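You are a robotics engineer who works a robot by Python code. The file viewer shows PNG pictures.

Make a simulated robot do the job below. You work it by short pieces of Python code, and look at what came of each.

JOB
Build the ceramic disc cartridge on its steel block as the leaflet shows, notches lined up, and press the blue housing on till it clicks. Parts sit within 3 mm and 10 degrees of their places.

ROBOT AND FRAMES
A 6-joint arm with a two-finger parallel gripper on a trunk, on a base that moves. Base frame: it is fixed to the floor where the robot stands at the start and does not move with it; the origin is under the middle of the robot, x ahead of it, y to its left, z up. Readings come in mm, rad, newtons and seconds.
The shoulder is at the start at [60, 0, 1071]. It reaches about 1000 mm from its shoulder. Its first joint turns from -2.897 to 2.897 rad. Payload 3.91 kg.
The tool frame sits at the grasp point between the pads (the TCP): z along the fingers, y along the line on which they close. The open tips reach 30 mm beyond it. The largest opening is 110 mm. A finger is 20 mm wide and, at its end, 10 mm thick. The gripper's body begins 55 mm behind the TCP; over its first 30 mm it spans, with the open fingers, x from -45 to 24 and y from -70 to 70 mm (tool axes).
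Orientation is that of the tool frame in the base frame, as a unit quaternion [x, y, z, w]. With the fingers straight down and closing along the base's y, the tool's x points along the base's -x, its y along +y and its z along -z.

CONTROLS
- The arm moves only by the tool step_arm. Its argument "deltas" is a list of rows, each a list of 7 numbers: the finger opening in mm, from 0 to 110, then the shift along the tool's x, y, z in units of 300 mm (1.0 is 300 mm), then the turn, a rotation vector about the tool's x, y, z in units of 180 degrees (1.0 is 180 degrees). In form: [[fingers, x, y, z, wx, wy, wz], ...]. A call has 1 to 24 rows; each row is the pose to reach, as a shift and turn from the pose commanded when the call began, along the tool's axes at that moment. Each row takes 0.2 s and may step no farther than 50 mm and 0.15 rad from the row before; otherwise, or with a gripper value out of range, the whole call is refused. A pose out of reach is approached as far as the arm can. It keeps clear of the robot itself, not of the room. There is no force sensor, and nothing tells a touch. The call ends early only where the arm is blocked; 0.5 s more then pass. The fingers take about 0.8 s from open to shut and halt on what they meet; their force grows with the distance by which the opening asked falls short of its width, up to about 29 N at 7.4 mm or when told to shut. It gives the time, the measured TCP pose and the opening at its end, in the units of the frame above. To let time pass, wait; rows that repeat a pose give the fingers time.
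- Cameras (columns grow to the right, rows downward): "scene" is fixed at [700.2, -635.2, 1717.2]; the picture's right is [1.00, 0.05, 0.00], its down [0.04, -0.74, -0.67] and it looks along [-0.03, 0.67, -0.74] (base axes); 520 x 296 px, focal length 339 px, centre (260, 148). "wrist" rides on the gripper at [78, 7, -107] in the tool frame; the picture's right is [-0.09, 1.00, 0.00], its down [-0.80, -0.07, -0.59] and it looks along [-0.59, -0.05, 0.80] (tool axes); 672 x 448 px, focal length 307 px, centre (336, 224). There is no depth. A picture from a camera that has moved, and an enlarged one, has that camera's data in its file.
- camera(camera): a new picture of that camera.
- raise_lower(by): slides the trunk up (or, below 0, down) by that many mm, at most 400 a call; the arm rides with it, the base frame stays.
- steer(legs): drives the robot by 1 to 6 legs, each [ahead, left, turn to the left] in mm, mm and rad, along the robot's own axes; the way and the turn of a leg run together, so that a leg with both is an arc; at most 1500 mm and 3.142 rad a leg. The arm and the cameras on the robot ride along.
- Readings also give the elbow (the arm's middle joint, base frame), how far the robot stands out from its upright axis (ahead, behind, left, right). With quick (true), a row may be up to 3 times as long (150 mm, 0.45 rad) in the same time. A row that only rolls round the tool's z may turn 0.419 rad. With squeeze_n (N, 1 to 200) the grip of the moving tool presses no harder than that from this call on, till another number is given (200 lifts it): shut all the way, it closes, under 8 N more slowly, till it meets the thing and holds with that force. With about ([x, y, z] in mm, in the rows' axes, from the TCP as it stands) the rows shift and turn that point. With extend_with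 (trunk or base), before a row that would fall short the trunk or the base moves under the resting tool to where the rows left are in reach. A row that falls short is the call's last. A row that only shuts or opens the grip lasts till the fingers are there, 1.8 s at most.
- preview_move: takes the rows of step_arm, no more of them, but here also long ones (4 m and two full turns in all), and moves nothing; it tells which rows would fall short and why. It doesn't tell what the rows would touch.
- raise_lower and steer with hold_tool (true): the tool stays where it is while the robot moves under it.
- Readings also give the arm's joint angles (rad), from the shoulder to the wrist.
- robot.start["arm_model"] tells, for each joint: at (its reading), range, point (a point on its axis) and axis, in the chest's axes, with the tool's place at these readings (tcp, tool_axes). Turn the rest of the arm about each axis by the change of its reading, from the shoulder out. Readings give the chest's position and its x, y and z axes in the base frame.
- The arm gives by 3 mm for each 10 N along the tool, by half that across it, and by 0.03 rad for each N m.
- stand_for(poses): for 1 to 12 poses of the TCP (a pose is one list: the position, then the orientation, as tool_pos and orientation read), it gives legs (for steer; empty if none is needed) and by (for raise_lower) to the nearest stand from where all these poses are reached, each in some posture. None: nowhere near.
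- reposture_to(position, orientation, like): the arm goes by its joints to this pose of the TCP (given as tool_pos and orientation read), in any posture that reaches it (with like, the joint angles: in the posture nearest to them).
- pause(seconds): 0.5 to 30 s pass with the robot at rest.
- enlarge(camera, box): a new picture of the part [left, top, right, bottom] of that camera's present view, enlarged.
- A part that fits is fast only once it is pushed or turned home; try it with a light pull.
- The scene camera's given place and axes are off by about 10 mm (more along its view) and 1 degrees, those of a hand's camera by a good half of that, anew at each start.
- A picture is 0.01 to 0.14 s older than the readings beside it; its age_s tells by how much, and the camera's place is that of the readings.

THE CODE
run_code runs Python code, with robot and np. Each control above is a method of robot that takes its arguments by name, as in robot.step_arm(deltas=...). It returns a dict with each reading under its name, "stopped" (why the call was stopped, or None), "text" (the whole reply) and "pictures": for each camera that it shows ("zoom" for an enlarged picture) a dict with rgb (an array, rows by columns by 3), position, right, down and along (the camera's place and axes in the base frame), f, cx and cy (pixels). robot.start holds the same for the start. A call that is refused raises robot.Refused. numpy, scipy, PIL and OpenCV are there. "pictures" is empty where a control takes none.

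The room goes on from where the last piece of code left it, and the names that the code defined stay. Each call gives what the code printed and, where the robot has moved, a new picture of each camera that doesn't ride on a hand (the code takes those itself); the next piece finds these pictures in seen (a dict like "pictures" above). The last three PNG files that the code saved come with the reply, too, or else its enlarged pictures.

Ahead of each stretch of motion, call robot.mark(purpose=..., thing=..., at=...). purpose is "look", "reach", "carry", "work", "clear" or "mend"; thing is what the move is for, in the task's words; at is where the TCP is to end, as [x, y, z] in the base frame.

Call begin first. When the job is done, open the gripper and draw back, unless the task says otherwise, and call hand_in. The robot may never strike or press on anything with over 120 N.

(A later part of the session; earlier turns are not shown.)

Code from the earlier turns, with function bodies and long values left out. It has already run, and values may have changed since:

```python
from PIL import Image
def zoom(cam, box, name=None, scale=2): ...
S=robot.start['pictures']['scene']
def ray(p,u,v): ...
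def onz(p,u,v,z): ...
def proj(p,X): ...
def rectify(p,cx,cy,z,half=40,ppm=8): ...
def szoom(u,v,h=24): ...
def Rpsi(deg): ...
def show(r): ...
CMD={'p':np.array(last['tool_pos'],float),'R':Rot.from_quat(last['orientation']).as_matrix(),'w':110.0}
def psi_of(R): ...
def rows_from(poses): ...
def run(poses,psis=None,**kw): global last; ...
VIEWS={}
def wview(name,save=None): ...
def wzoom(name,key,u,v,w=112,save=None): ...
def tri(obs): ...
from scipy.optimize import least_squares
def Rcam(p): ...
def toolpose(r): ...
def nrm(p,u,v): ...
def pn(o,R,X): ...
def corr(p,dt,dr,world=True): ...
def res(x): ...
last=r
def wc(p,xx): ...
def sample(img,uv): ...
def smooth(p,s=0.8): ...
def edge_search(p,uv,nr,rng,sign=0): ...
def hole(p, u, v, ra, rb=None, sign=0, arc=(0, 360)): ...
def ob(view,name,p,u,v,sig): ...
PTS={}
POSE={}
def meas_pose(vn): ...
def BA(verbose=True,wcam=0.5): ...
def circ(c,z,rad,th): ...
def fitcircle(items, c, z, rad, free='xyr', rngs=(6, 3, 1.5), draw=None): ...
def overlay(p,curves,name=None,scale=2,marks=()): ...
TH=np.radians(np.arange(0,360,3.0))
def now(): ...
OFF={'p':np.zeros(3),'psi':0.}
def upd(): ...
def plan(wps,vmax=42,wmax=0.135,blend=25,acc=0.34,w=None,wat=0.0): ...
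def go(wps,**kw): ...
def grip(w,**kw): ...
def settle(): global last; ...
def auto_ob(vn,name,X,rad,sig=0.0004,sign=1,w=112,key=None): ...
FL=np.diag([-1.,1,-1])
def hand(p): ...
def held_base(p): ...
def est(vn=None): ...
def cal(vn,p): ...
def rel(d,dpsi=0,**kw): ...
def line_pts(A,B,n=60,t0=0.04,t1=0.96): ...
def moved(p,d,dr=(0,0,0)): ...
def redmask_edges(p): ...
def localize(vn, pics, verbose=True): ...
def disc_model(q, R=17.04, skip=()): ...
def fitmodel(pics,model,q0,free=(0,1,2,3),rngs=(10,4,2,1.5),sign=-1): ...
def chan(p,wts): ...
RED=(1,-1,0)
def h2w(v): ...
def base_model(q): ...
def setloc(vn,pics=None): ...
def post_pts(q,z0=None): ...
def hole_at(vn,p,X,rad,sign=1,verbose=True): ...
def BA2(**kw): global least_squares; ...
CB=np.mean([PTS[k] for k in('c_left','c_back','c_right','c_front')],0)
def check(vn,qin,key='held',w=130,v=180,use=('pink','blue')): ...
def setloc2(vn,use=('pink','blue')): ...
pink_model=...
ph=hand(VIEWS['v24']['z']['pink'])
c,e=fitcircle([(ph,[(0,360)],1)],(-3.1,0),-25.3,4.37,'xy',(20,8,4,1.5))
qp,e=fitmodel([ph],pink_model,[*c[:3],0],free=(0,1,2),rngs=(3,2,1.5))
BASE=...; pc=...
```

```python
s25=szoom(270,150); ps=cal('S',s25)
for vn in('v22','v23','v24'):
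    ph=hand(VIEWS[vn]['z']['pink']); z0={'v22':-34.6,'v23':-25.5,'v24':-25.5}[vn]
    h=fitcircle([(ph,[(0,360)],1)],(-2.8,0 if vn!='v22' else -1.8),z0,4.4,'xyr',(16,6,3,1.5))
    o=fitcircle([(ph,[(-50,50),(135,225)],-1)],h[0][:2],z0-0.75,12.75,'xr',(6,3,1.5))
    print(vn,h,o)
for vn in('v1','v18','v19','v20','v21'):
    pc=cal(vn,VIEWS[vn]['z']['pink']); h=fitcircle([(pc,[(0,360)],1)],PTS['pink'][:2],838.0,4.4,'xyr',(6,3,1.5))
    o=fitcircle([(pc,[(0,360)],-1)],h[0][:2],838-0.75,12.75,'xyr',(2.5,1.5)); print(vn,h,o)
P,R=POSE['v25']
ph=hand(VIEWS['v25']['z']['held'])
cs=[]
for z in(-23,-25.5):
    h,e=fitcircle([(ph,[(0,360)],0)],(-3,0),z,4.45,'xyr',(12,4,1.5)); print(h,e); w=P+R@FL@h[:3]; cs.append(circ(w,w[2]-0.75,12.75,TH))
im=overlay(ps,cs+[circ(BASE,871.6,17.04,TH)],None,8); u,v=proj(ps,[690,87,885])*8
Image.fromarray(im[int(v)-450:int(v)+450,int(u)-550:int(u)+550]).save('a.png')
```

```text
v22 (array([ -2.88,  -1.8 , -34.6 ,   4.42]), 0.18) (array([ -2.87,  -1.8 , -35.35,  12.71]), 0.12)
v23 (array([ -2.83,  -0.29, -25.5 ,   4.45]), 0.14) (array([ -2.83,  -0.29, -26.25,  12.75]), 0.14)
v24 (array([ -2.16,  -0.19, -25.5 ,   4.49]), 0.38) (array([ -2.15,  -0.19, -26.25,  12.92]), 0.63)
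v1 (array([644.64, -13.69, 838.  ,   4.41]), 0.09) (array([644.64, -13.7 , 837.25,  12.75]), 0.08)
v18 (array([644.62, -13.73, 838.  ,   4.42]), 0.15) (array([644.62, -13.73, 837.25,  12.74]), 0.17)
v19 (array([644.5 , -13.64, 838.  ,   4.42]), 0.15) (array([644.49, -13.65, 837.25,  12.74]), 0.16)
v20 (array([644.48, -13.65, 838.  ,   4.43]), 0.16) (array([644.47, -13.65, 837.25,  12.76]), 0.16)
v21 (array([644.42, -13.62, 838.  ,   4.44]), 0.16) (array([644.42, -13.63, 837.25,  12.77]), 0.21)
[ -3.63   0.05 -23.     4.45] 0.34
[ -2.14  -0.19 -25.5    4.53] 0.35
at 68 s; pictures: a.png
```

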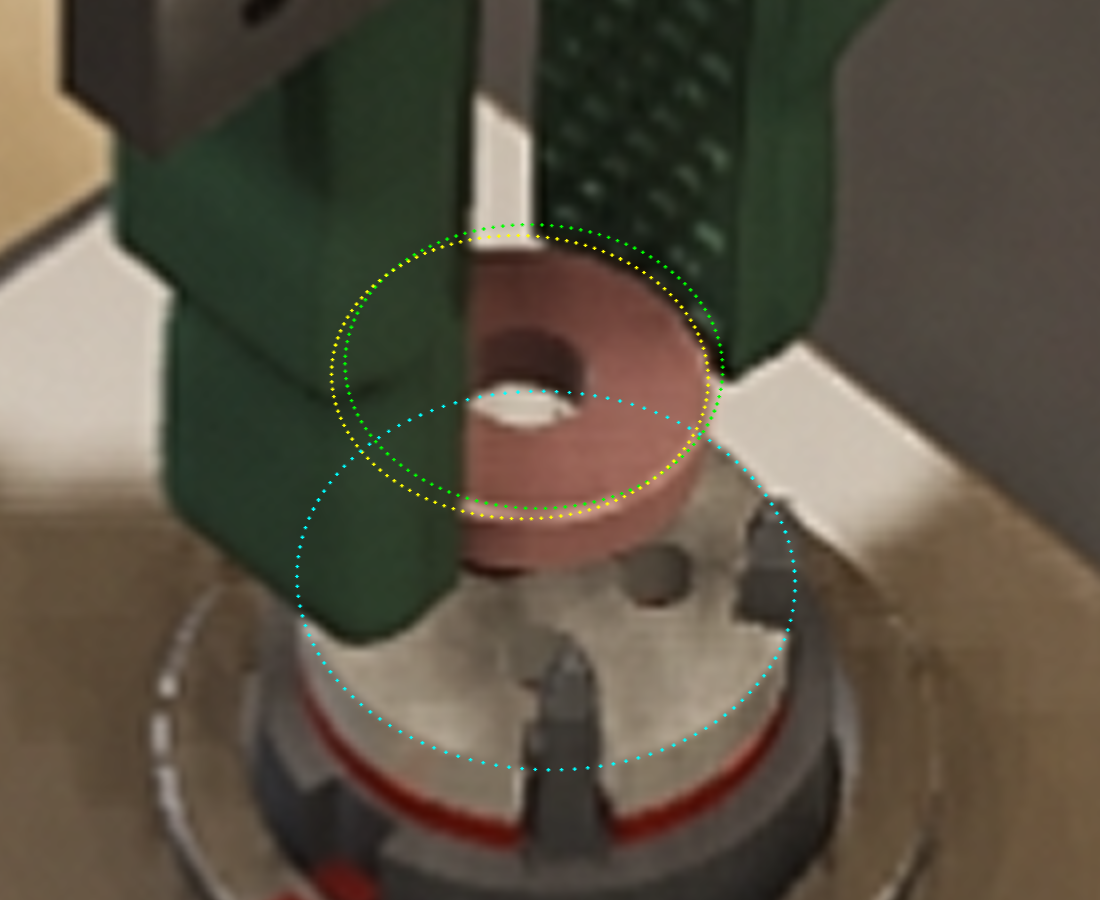

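```python
def key_model(q):
    t=PTS['k1']-PTS['k2']; hw=np.linalg.norm(t)/2; t=t/2/hw; o=np.array([t[1],-t[0],0]); c=np.array(q[:3])
    a=np.linspace(-1.4,1.4,16)[:,None]; b=np.linspace(0.6,3.4,12)[:,None]
    return np.vstack([c+a*t,c+hw*t+b*o,c-hw*t+b*o]),np.vstack([np.tile(-o,(16,1)),np.tile(t,(12,1)),np.tile(-t,(12,1))])
KM=(PTS['k1']+PTS['k2'])/2
def setloc2(vn,use=('blue',)):
    Pt,R,Pc=meas_pose(vn); P=0.4*Pt+0.6*Pc; POSE[vn]=(P,R); Z=VIEWS[vn]['z']; obs=[]
    for nm,rad in(('pink',4.42),('blue',9.35)):
        if nm not in use: continue
        u,v=proj(cal(vn,VIEWS[vn]['full']),PTS[nm])
        if not(10<u<662 and 10<v<290): continue
        if nm not in Z: wzoom(vn,nm,u,v,112)
        pc=cal(vn,Z[nm]); c,e=fitcircle([(pc,[(0,360)],1)],PTS[nm][:2],PTS[nm][2],rad,'xy',(24,10))
        c,e=fitcircle([(pc,[(0,360)],1)],c[:2],PTS[nm][2],rad,'xyr',(4,1.5))
        if e<0.6: obs.append((pc,PTS[nm],proj(pc,c[:3]),1.0))
        else: print('skip',nm,e)
    if 'key' not in Z: wzoom(vn,'key',*proj(cal(vn,VIEWS[vn]['full']),KM),112)
    pc=cal(vn,Z['key']); k,e=fitmodel([chan(pc,RED)],key_model,[*KM,0],free=(0,1),rngs=(22,10,4,2))
    if e<0.8: obs.append((pc,KM,proj(pc,k[:3]),1.5))
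    else: print('skip key',e)
    def f(d): return np.concatenate([w*(proj(moved(pc,d),X)-uv) for pc,X,uv,w in obs]+[d/0.8*0.5])
    s=least_squares(f,np.zeros(3)); POSE[vn]=(P+s.x,R)
    print(vn,'loc',(P+s.x).round(2),'vs readings',s.x.round(2),'loc-cmd',(P+s.x-VIEWS[vn]['cmd'][0]).round(2),'res px',s.fun[:2*len(obs)].round(1))
    return POSE[vn]
qp=np.array([-2.3,-0.15,-25.3,0])
def stackfit(vn,key='held',arcs=[(-105,20)]):
    pc=cal(vn,VIEWS[vn]['z'][key]); b,e=fitcircle([(pc,arcs,0)],BASE[:2],862.6,20.12,'xy',(12,4,1.5)); print('base',b,e); return pc,b
P,R=setloc2('v25'); dw=P+R@FL@qp[:3]; pc,b=stackfit('v25')
need=b[:2]-dw[:2]; print(dw.round(2),'need',need.round(2))
BASE[:2]=b[:2]
overlay(pc,[pink_model(dw)[0],post_pts(BASE),circ(BASE,BASE[2],20.12,TH),circ(CB,855.8,21.3,TH),circ(BASE,871.6,17.04,TH)],'b.png')
if np.abs(need).max()<3.5:
    rel([need[0],need[1],888.7-dw[2]],0,vmax=6); settle()
    dw,err,da=check('v26',qp,v=172,use=('blue',)); pc,b=stackfit('v26'); print('need',(b[:2]-dw[:2]).round(2))
    overlay(pc,[pink_model(dw)[0],post_pts([*b[:3],137.3]),circ(b,BASE[2],20.12,TH),circ(CB,855.8,21.3,TH)],'a.png')
```

```text
v25 loc [686.04  90.19 916.32] vs readings [ 0.   -0.2   0.54] loc-cmd [-0.64 -0.91 -0.38] res px [-0.8  4.   0.7 -3.1]
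base [690.17  86.9  862.6   20.12] 0.18
[687.77  88.67 891.02] need [ 2.4  -1.77]
t 69.1 cmd [689.1  89.3 914.4] 137.6 | meas-cmd [ 0.2 -2.4 -1. ] rot(deg,base) [ 0.    0.   -0.31] w 24.4 j [-0.813, 0.731, 0.0, 1.7, 0.002, 0.712, -1.588]
v26 loc [688.82  87.81 914.35] vs readings [-0.09  0.19  0.4 ] loc-cmd [-0.26 -1.52 -0.04] res px [-0.8  3.9  0.6 -3. ]
part top [690.61  86.32 889.05] ang 137.25 need [-0.44  0.58] 0.05 tilt [ 0.   -0.09]
base [690.1   86.88 862.6   20.12] 0.12
need [-0.51  0.56]
at 70 s; pictures: scene, b.png, a.png
```

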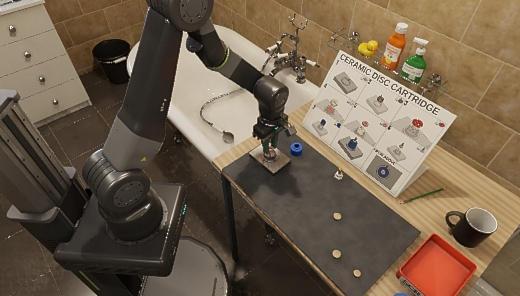

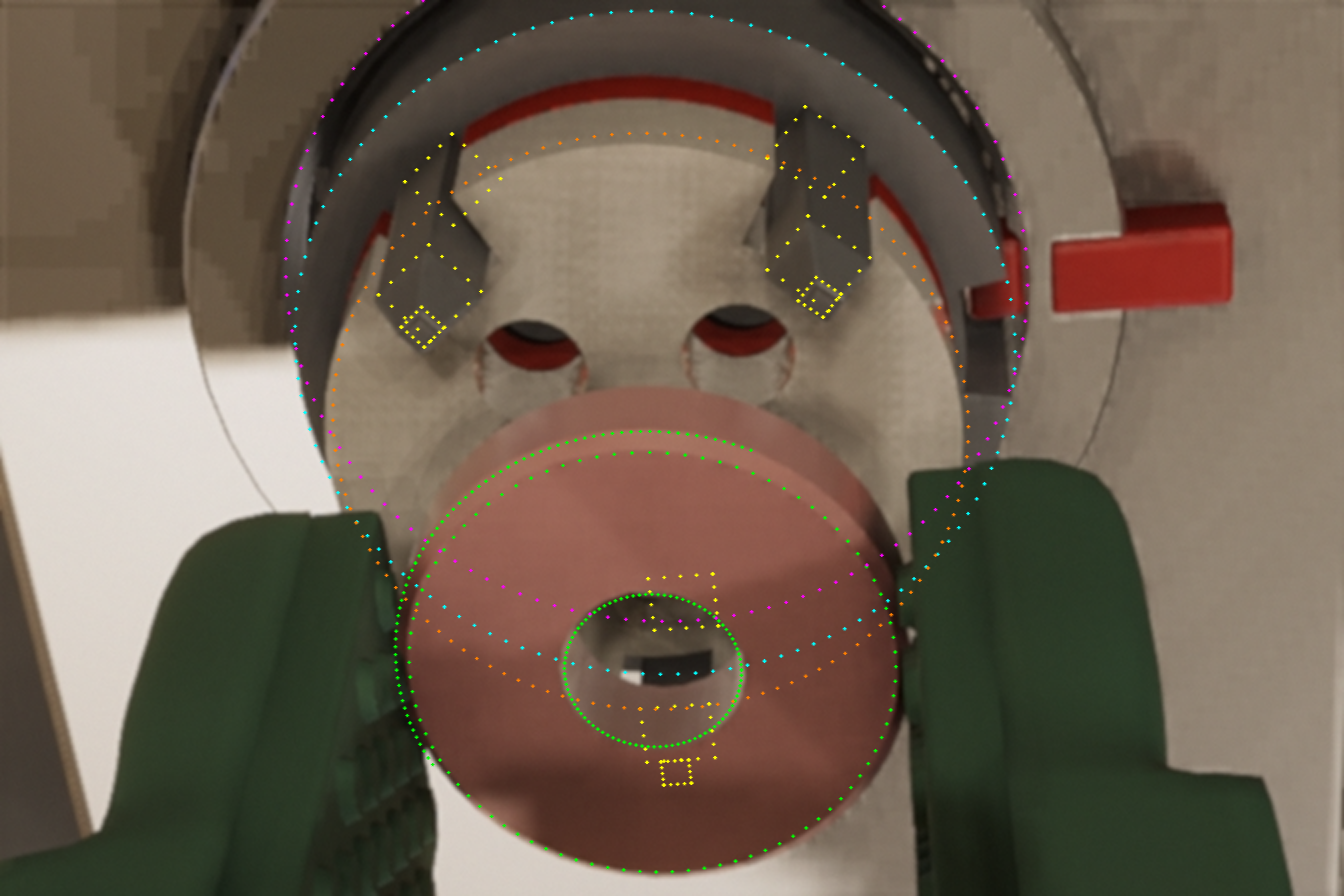

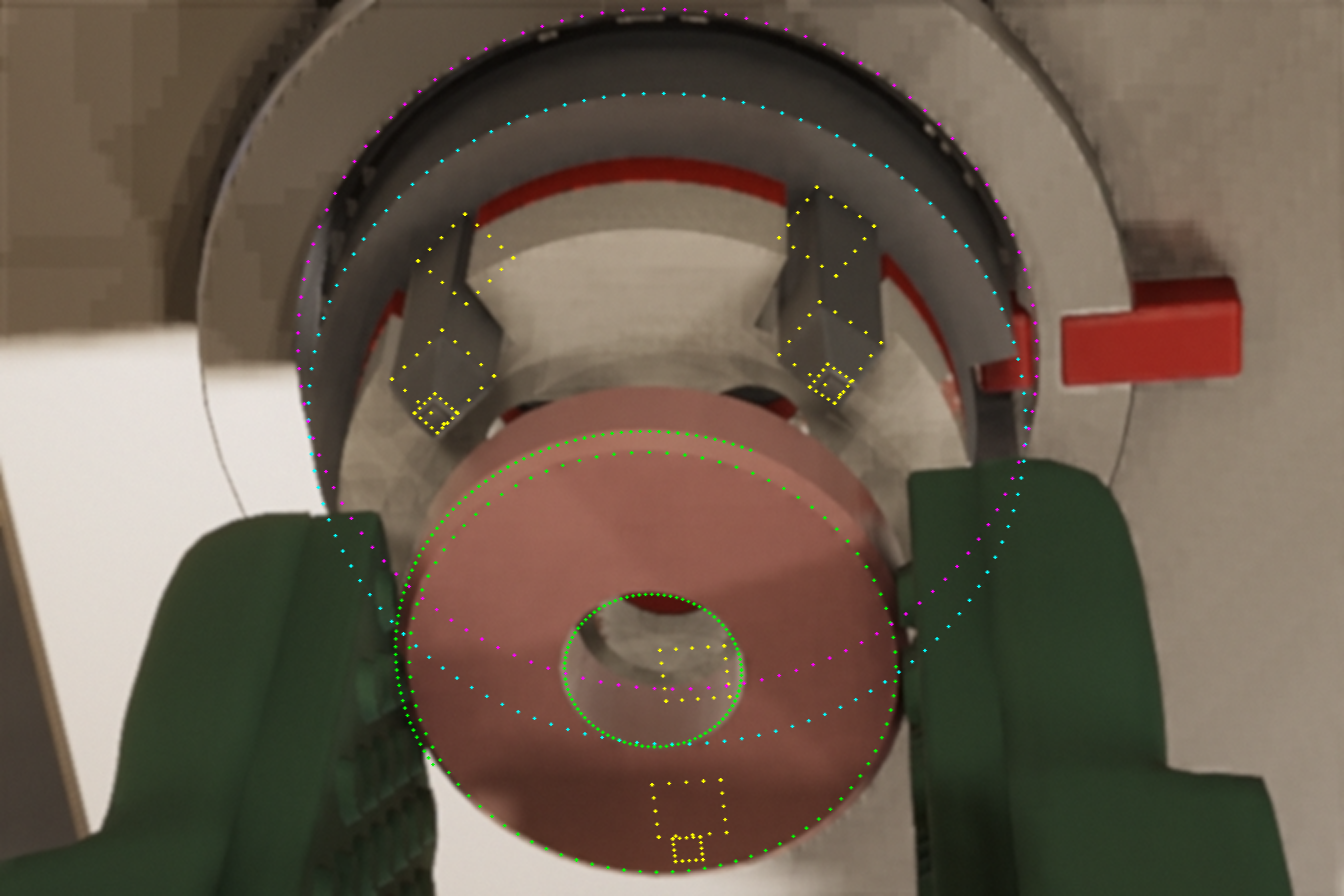

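```python
rel([-0.5,0.55,-6.5],0,vmax=4); settle()
dw,err,da=check('v27',qp,v=175,use=('blue',)); pc,b=stackfit('v27'); print('need',(b[:2]-dw[:2]).round(2))
overlay(pc,[pink_model(dw)[0],post_pts([*b[:3],137.3]),circ(b,BASE[2],20.12,TH),circ(CB,855.8,21.3,TH)],'a.png');
```

```text
t 70.9 cmd [688.6  89.9 907.9] 137.6 | meas-cmd [ 1.1 -1.5 -1.3] rot(deg,base) [ 0.    0.   -0.31] w 24.4 j [-0.817, 0.745, 0.0, 1.7, 0.002, 0.698, -1.587]
v27 loc [688.35  88.61 908.05] vs readings [-0.9  -0.65  0.37] loc-cmd [-0.23 -1.27  0.16] res px [-0.9  4.7  0.7 -3.7]
part top [690.11  87.11 882.75] ang 137.23 need [ 0.06 -0.21] 0.07 tilt [-0.06 -0.1 ]
base [690.12  86.91 862.6   20.12] 0.15
need [ 0.01 -0.2 ]
at 71 s; pictures: scene, a.png
```

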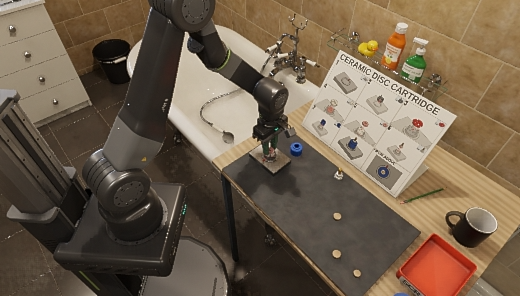

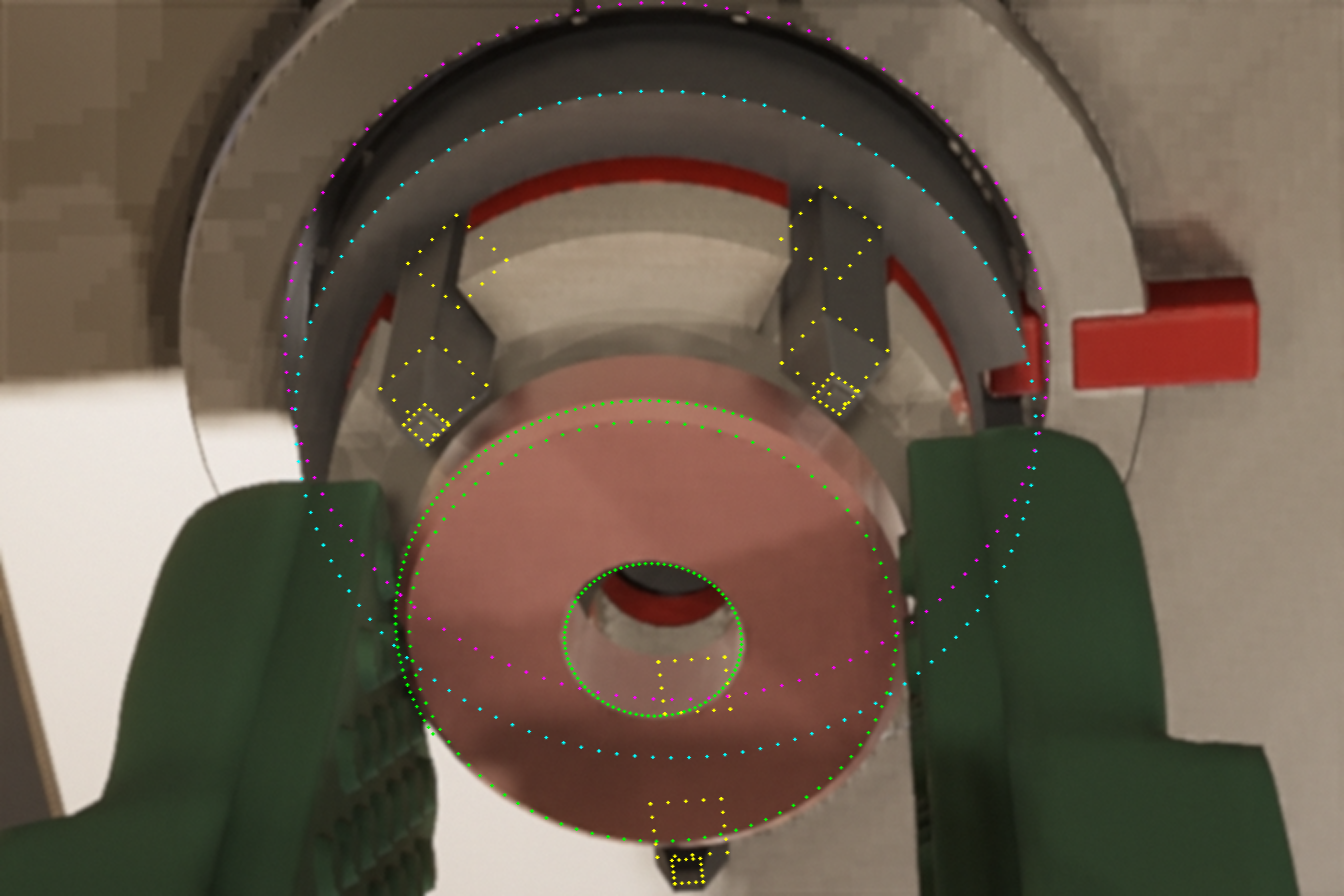

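```python
rel([0,-0.15,-5.0],0,vmax=4); settle()
dw,err,da=check('v28',qp,v=180,use=('blue',)); pc,b=stackfit('v28'); print('need',(b[:2]-dw[:2]).round(2))
overlay(pc,[pink_model(dw)[0],post_pts([*b[:3],137.3]),circ(b,BASE[2],20.12,TH),circ(CB,855.8,21.3,TH)],'a.png')
sst=szoom(339,175); ps=cal('S',sst)
st,e=fitcircle([(ps,[(190,330)],-1)],onz(cal('S',S),338.7,176.8,832)[:2],832,12.7,'xy',(4,2,1)); print(st,e)
im=overlay(ps,[circ(st,832,12.7,TH),circ(st,840,12.7,TH),circ(st,854,8.7,TH),circ(st,876,4.5,TH)],None,8); u,v=proj(ps,[*st[:2],850])*8
Image.fromarray(im[int(v)-450:int(v)+450,int(u)-450:int(u)+450]).save('b.png')
```

```text
t 72.3 cmd [688.6  89.7 902.9] 137.6 | meas-cmd [ 0.9 -1.5 -0.1] rot(deg,base) [ 0.    0.   -0.31] w 24.4 j [-0.815, 0.754, 0.0, 1.702, 0.002, 0.686, -1.587]
v28 loc [688.78  87.92 903.37] vs readings [ 0.46 -0.81  0.57] loc-cmd [ 0.2  -1.82  0.49] res px [-0.7  3.7  0.6 -2.9]
part top [690.55  86.44 878.08] ang 137.32 need [-0.38  0.46] -0.02 tilt [-0.04 -0.07]
base [690.2   86.49 862.6   20.12] 0.16
need [-0.35  0.05]
[916.48  28.91 832.    12.7 ] 0.12
at 73 s; pictures: scene, a.png, b.png
```

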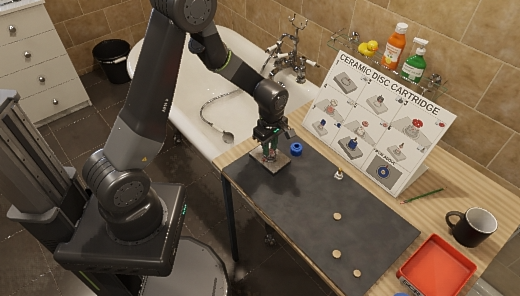

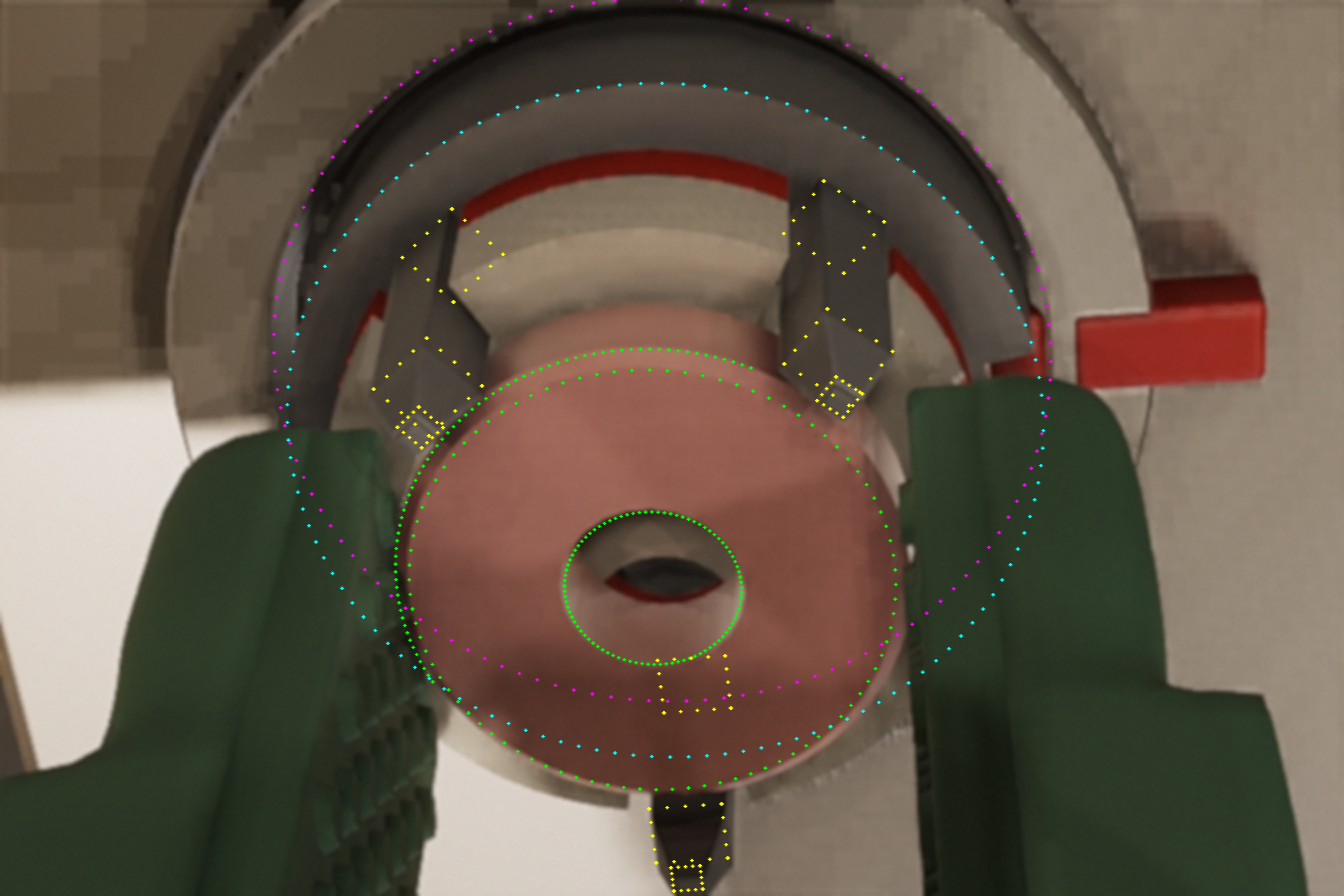

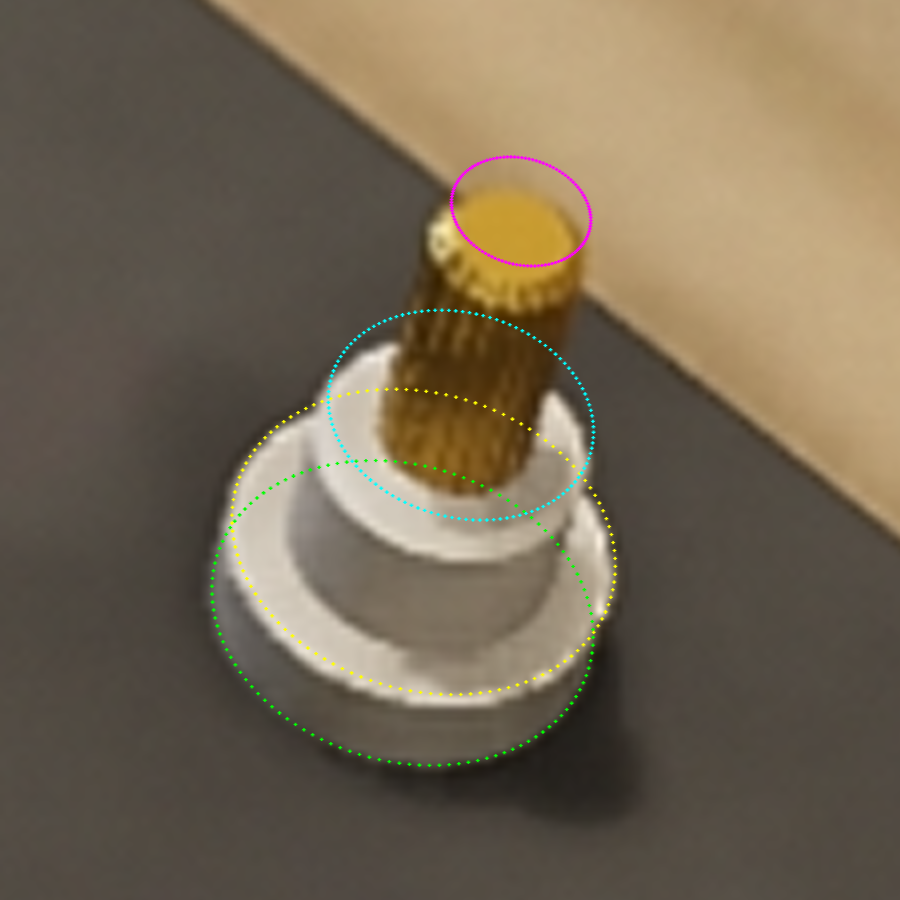

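```python
SCc=cal('S',S)
bl=onz(SCc,297.5,126.5,831); br=onz(SCc,398,198,831); u_=(br-bl)/np.linalg.norm(br-bl); n_=np.array([-u_[1],u_[0],0])
def top(uv,b):
    o,d=ray(SCc,*uv); t=((b-o)@u_)/(d@u_); return o+t*d
tl=top((341,50),bl); tr=top((456,116),br)
print(bl.round(),br.round(),n_.round(2),'top back/up',(tl-bl)@n_,tl[2]-831,(tr-br)@n_,tr[2]-831)
print('stem to foot',(bl-np.array([916.5,28.9,831]))@n_,'housing to foot',(bl-np.array([779.9,127.3,831]))@n_)
for z0,r0,arc in((839,12.75,[(190,330)]),(850,9,[(190,330)])):
    print(fitcircle([(ps,arc,-1)],st[:2],z0,r0,'zr',(3,1.5,1)))
```

```text
[786. 253. 831.] [1094.  -40.  831.] [0.69 0.72 0.  ] top back/up 187.31134153107615 242.24777195503566 143.03804557511717 256.86783386345724
stem to foot 72.21618838255893 housing to foot 95.06137479206159
(array([916.48,  28.91, 838.73,  12.83]), 0.06)
(array([916.48,  28.91, 849.4 ,   8.68]), 0.1)
at 73 s; pictures: none, as the robot has not moved
```

```python
BASE[:2]=b[:2]
robot.mark(purpose="clear", thing="pink ceramic disc", at=[688.8,88,903])
grip(40)
OFF['p']=np.array([0.2,-1.8,0.3]); OFF['psi']=-0.3
robot.mark(purpose="reach", thing="stem with the brass spindle", at=[916.5,28.9,872])
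if last['width']>37:
    here=CMD['p']+OFF['p']
    go([([here[0],here[1],942],137.3),([916.5,28.9,945],137.3),([916.5,28.9,880],137.3)],blend=[20,26],vmax=38)
    settle(); upd()
    p=wview('v29','b.png'); wzoom('v29','stem',322,195,130)
    pc=cal('v29',VIEWS['v29']['z']['stem'])
    overlay(pc,[circ(st,832,12.8,TH),circ(st,838.8,12.8,TH),circ(st,849.6,8.75,TH),circ(st,873,4.5,TH)],'a.png')
    sb=szoom(270,153); Image.fromarray(sb['rgb']).resize((1040,592),Image.BICUBIC).save('c.png')
```

```text
t 73.6 cmd [688.6  89.7 902.9] 137.6 | meas-cmd [ 2.1 -2.8  0.3] rot(deg,base) [-0.07  0.15 -0.31] w 40.4 j [-0.813, 0.754, 0.0, 1.7, 0.002, 0.689, -1.588]
t 76.2 cmd [916.3  30.7 879.7] 137.6 | meas-cmd [ 2.   0.1 -1.6] rot(deg,base) [-0.13  0.3  -0.31] w 40.4 j [-0.473, 1.056, 0.0, 1.103, 0.0, 0.984, -1.929]
est [918.51  30.95 879.65] psi 137.24 tilt [-0.04 -0.09] tip [918.49  30.9  849.65] OFF [ 2.21  0.25 -0.05] -0.36 w 40.4
at 77 s; pictures: scene, b.png, a.png, c.png
```

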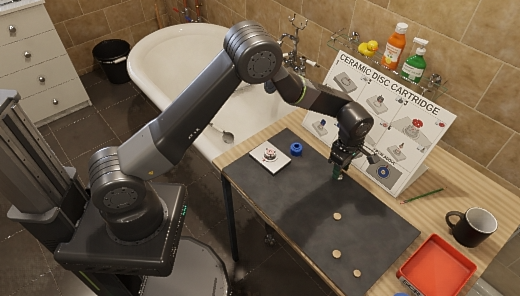

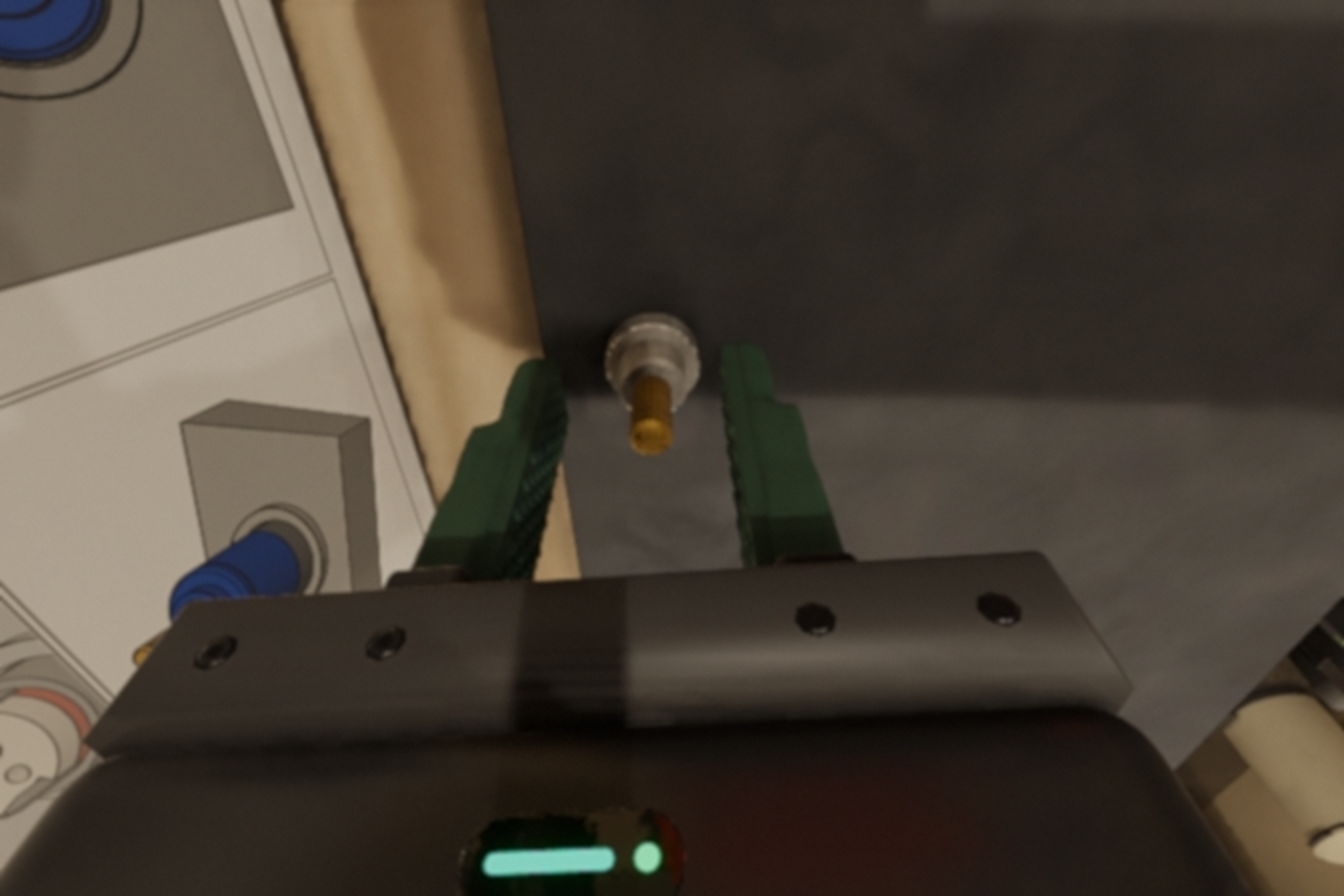

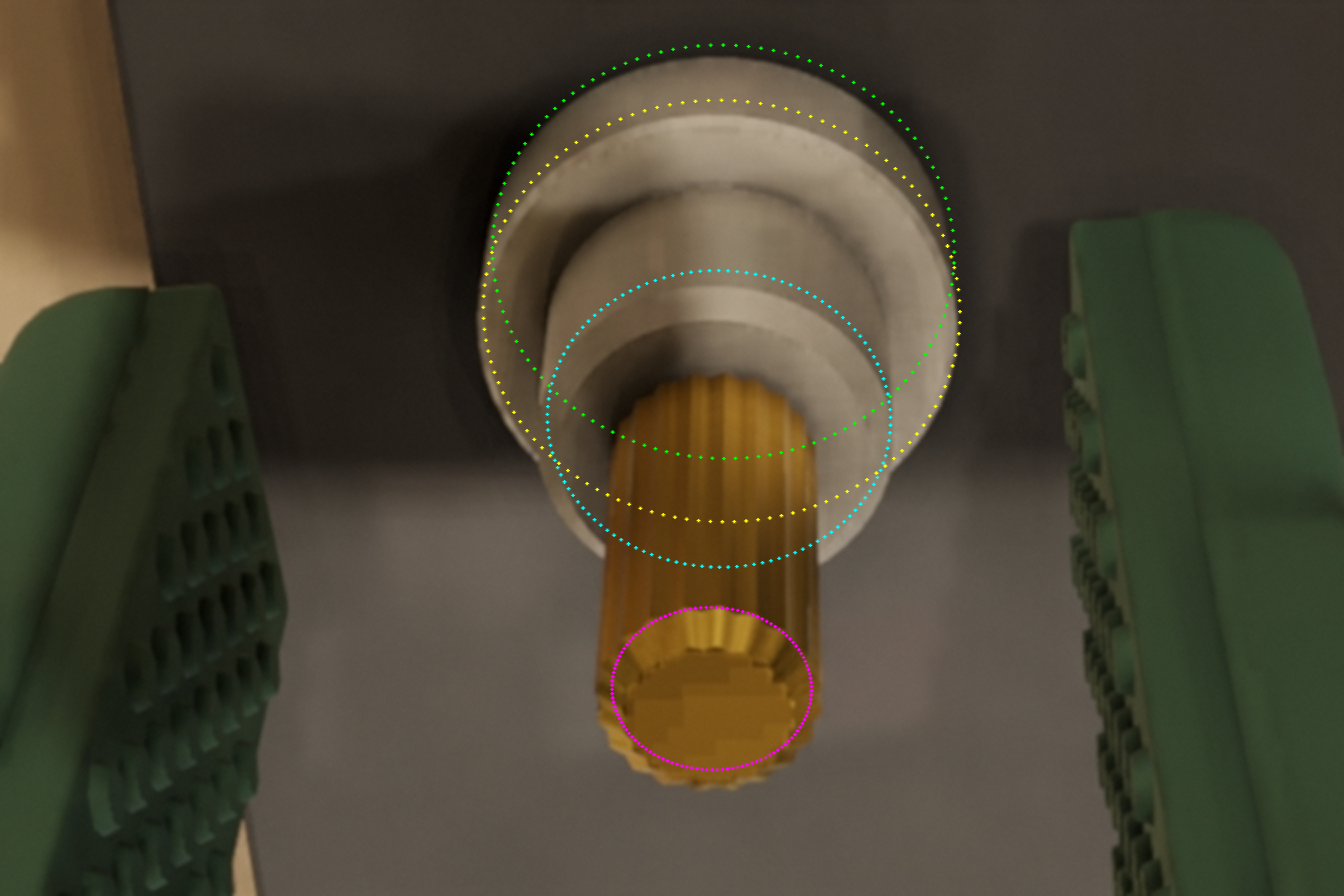

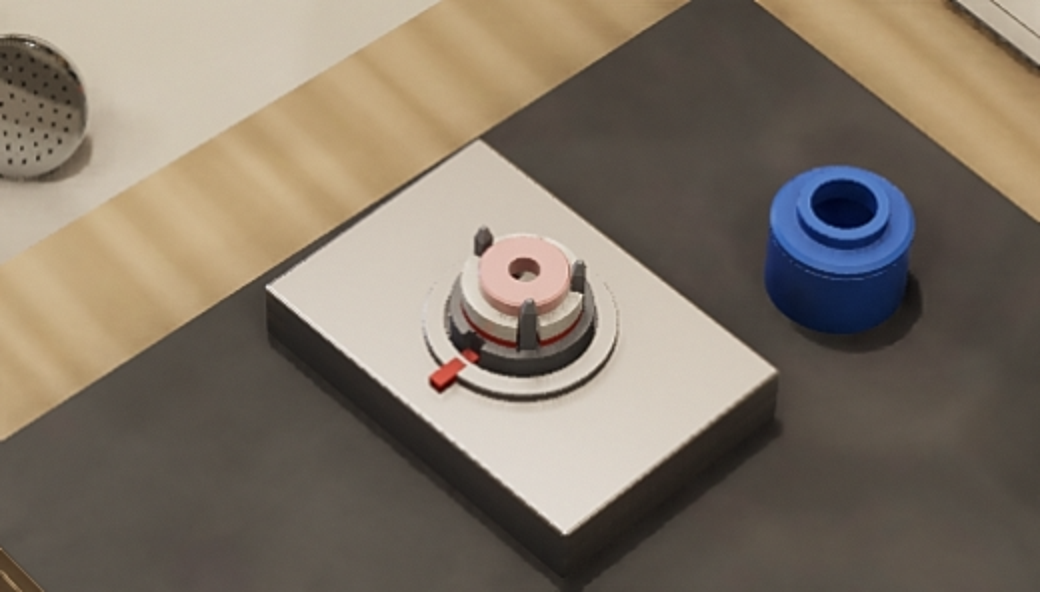

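```python
RF=12.8
def stem_model(q):
    def a(r,h,a0,a1):
        th=np.radians(np.arange(a0,a1,2.)); u=np.c_[np.cos(th),np.sin(th),0*th]; return np.array(q[:3])+r*u+[0,0,h],u
    L=[a(RF,0,125,240),a(RF,7,55,125),a(RF,7,240,305),a(RF,7,140,220)]
    return np.vstack([l[0] for l in L]),np.vstack([l[1] for l in L])
def stem_draw(q): return [circ(q,q[2],RF,TH),circ(q,q[2]+7,RF,TH),circ(q,q[2]+17.6,8.8,TH),circ(q,q[2]+41.3,3.8,TH)]
ph=hand(VIEWS['v29']['z']['stem']); P,R=est(); g=FL@R.T@(st[:3]-P)
qs,e=fitmodel([ph],stem_model,[g[0]+0.6,g[1],g[2],0],free=(0,1,2),rngs=(6,3,1.5),sign=-1); print(g.round(2),qs,e)
overlay(ph,stem_draw(qs),'b.png')
zb=0.5*(qs[2]+g[2])
rel(h2w([qs[0],qs[1],zb+39.6]),vmax=6); settle(); upd()
p=wview('v30'); wzoom('v30','stem',322,200,130)
ph=hand(VIEWS['v30']['z']['stem'])
qs,e=fitmodel([ph],stem_model,[0,0,-39.6,0],free=(0,1),rngs=(20,8),sign=-1)
qs,e=fitmodel([ph],stem_model,qs,free=(0,1,2),rngs=(4,2,1.5),sign=-1); print(qs,e)
overlay(ph,stem_draw(qs),'a.png');
```

```text
[  0.13   2.8  -47.65] [  0.35   2.57 -46.64   0.  ] 0.12
t 77.8 cmd [914.3  29.  872.2] 137.6 | meas-cmd [ 1.3 -2.2 -1.7] rot(deg,base) [-0.07  0.15 -0.31] w 40.4 j [-0.471, 1.063, 0.0, 1.117, 0.0, 0.963, -1.93]
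est [915.91  28.59 871.47] psi 137.27 tilt [-0.19 -0.11] tip [915.81  28.54 841.47] OFF [ 1.6  -0.45 -0.69] -0.33 w 40.4
[  0.32  -1.19 -38.99   0.  ] 0.16
at 78 s; pictures: scene, b.png, a.png
```

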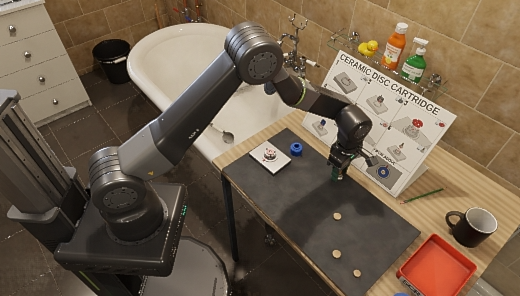

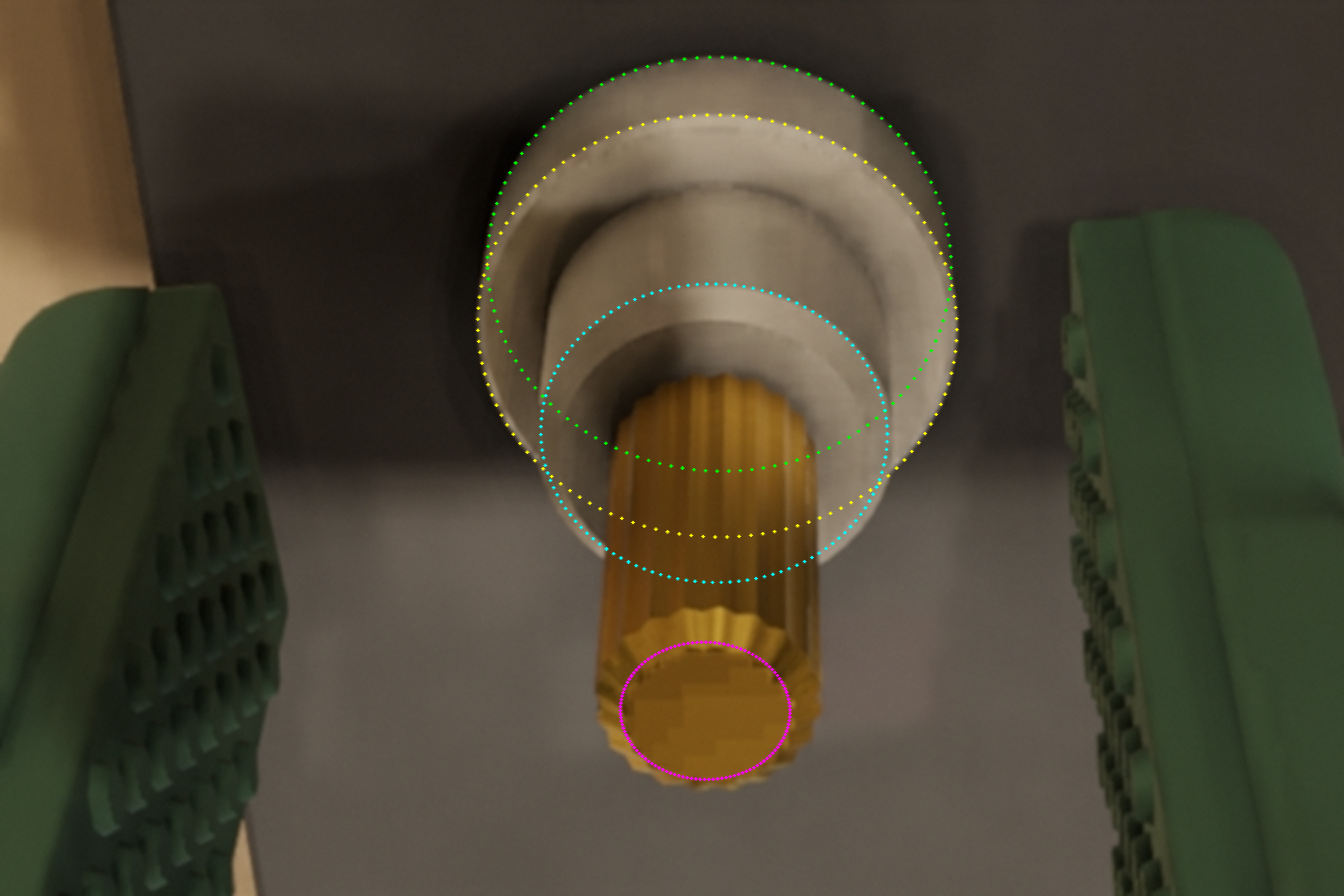

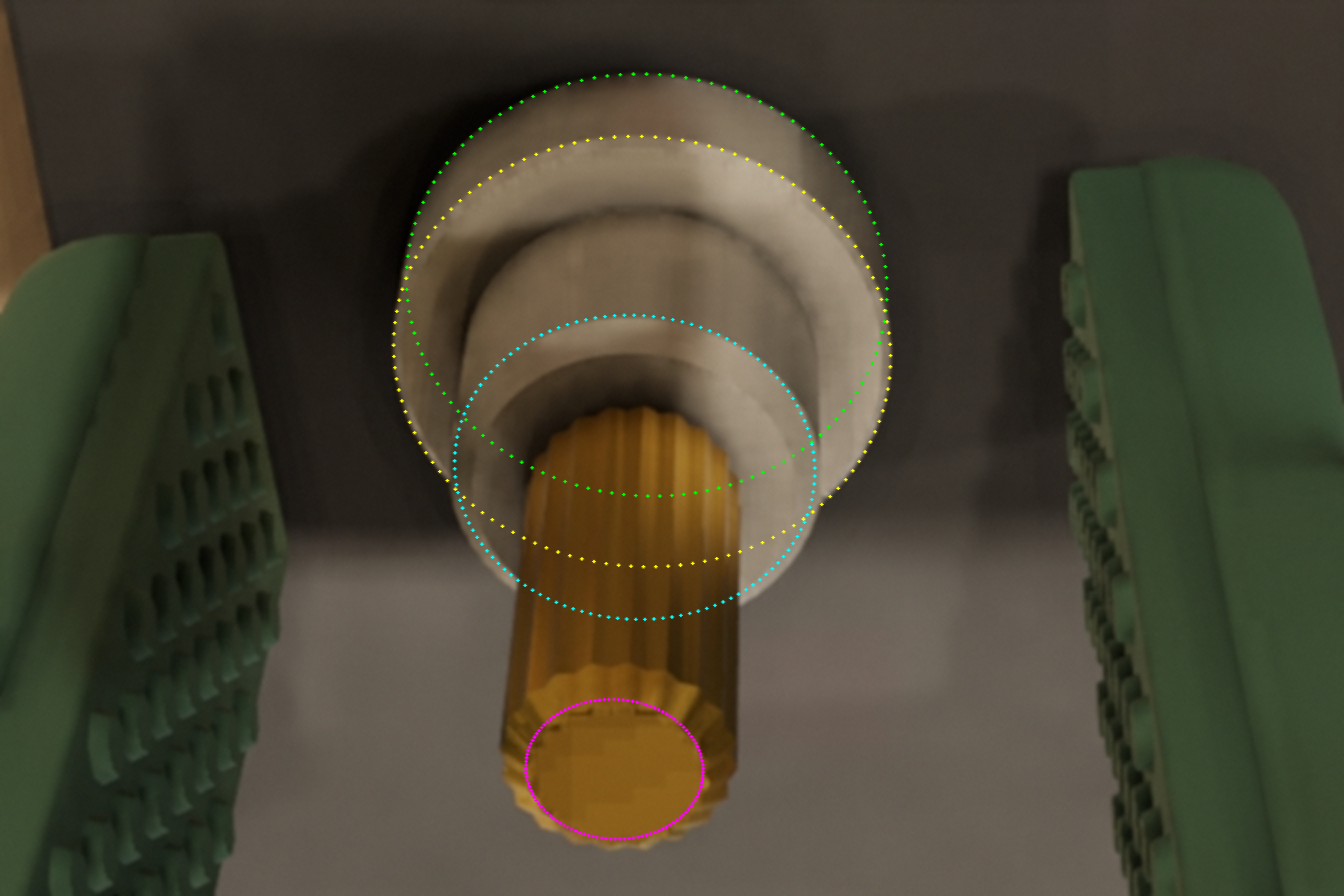

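```python
tp=CMD['p']+h2w([0,-0.9,0.5])
run([(tp,CMD['R'],CMD['w']),(tp,CMD['R'],0)],[CMD['psi']]*2,squeeze_n=12)
settle(); upd()
p=wview('v31'); wzoom('v31','stem',322,200,130)
ph=hand(VIEWS['v31']['z']['stem'])
def stem_model2(q):
    def a(r,h,a0,a1):
        th=np.radians(np.arange(a0,a1,2.)); u=np.c_[np.cos(th),np.sin(th),0*th]; return np.array(q[:3])+r*u+[0,0,h],u
    L=[a(RF,0,128,236),a(RF,7,135,228)]
    return np.vstack([l[0] for l in L]),np.vstack([l[1] for l in L])
qs1,e=fitmodel([ph],stem_model2,[0.3,0,-39.5,0],free=(0,1),rngs=(16,6,2),sign=-1); print(qs1,e)
qs2,e=fitmodel([ph],stem_model2,qs1,free=(0,1,2),rngs=(3,1.5),sign=-1); print(qs2,e)
overlay(ph,stem_draw(qs1),'a.png');
```

```text
t 80.1 cmd [914.9  29.7 872.7] 137.6 | meas-cmd [ 2.  -3.4 -0.8] rot(deg,base) [-0.07  0.15 -0.31] w 17.0 j [-0.469, 1.061, 0.0, 1.117, 0.0, 0.965, -1.932]
est [916.43  28.43 871.98] psi 137.27 tilt [-0.17 -0.08] tip [916.34  28.39 841.98] OFF [ 1.51 -1.27 -0.68] -0.33 w 17.0
[  0.39  -0.07 -39.5    0.  ] 0.16
[  0.41  -0.07 -39.56   0.  ] 0.17
at 81 s; pictures: scene, a.png
```

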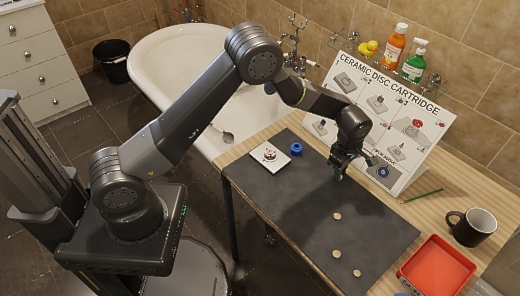

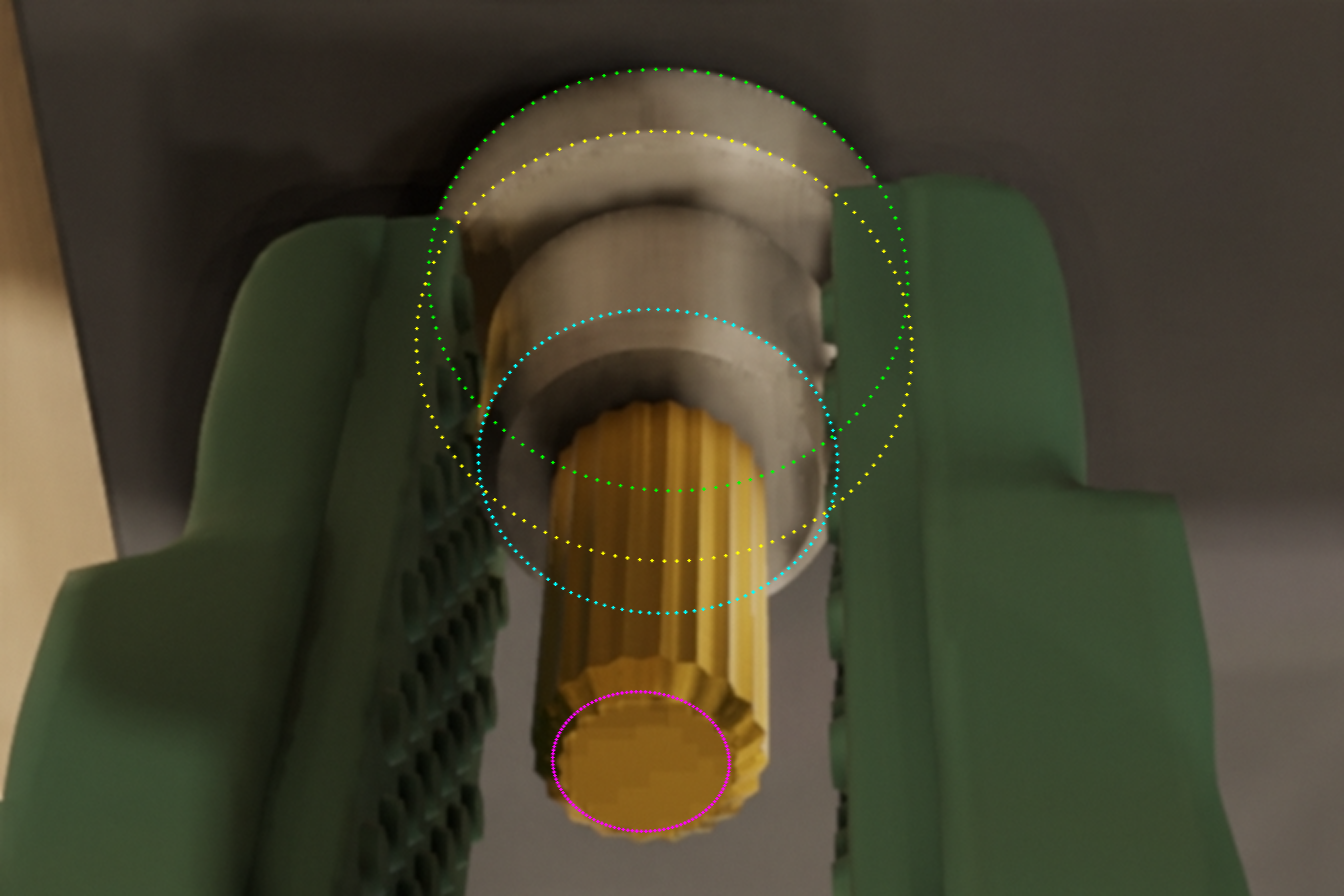

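```python
qst=np.array([0.4,-0.07,-39.55,0])
tgt=np.r_[BASE[:2],0]-Rpsi(137.3)@FL@np.array([qst[0],qst[1],0])
here=CMD['p']+np.array([0.3,-1.6,0.0]); OFF['p']=np.array([0.3,-1.6,0.0]); OFF['psi']=-0.3
robot.mark(purpose="carry", thing="stem onto the pink disc", at=[tgt[0],tgt[1],917])
go([([here[0],here[1],940],137.3),([tgt[0],tgt[1],950],137.3),([tgt[0],tgt[1],925],137.3)],blend=[35,20],vmax=36)
settle(); upd()
dw,err,da=check('v32',qst,v=175,use=('blue',)); pc,b=stackfit('v32'); print('need',(b[:2]-dw[:2]).round(2))
overlay(pc,stem_draw(dw)[:2]+[post_pts([*b[:3],137.3]),circ(b,BASE[2],20.12,TH),circ(b,876.85,12.75,TH)],'a.png');
```

```text
t 83.5 cmd [690.1  87.8 925. ] 137.6 | meas-cmd [ 0.6 -4.1  0.1] rot(deg,base) [-0.07  0.15 -0.31] w 17.0 j [-0.808, 0.705, 0.0, 1.698, 0.002, 0.738, -1.595]
est [689.81  85.65 924.84] psi 137.23 tilt [-0.1  -0.15] tip [689.76  85.57 894.84] OFF [-0.33 -2.12 -0.16] -0.37 w 17.0
v32 loc [689.96  84.66 926.29] vs readings [-0.2  -0.25  1.3 ] loc-cmd [-0.18 -3.11  1.29] res px [-1.4  6.6  1.1 -5. ]
part top [689.65  84.88 886.74] ang 137.23 need [0.55 1.61] 0.07 tilt [-0.1  -0.15]
base [690.75  86.44 862.6   20.12] 0.2
need [1.1  1.56]
at 84 s; pictures: scene, a.png
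```

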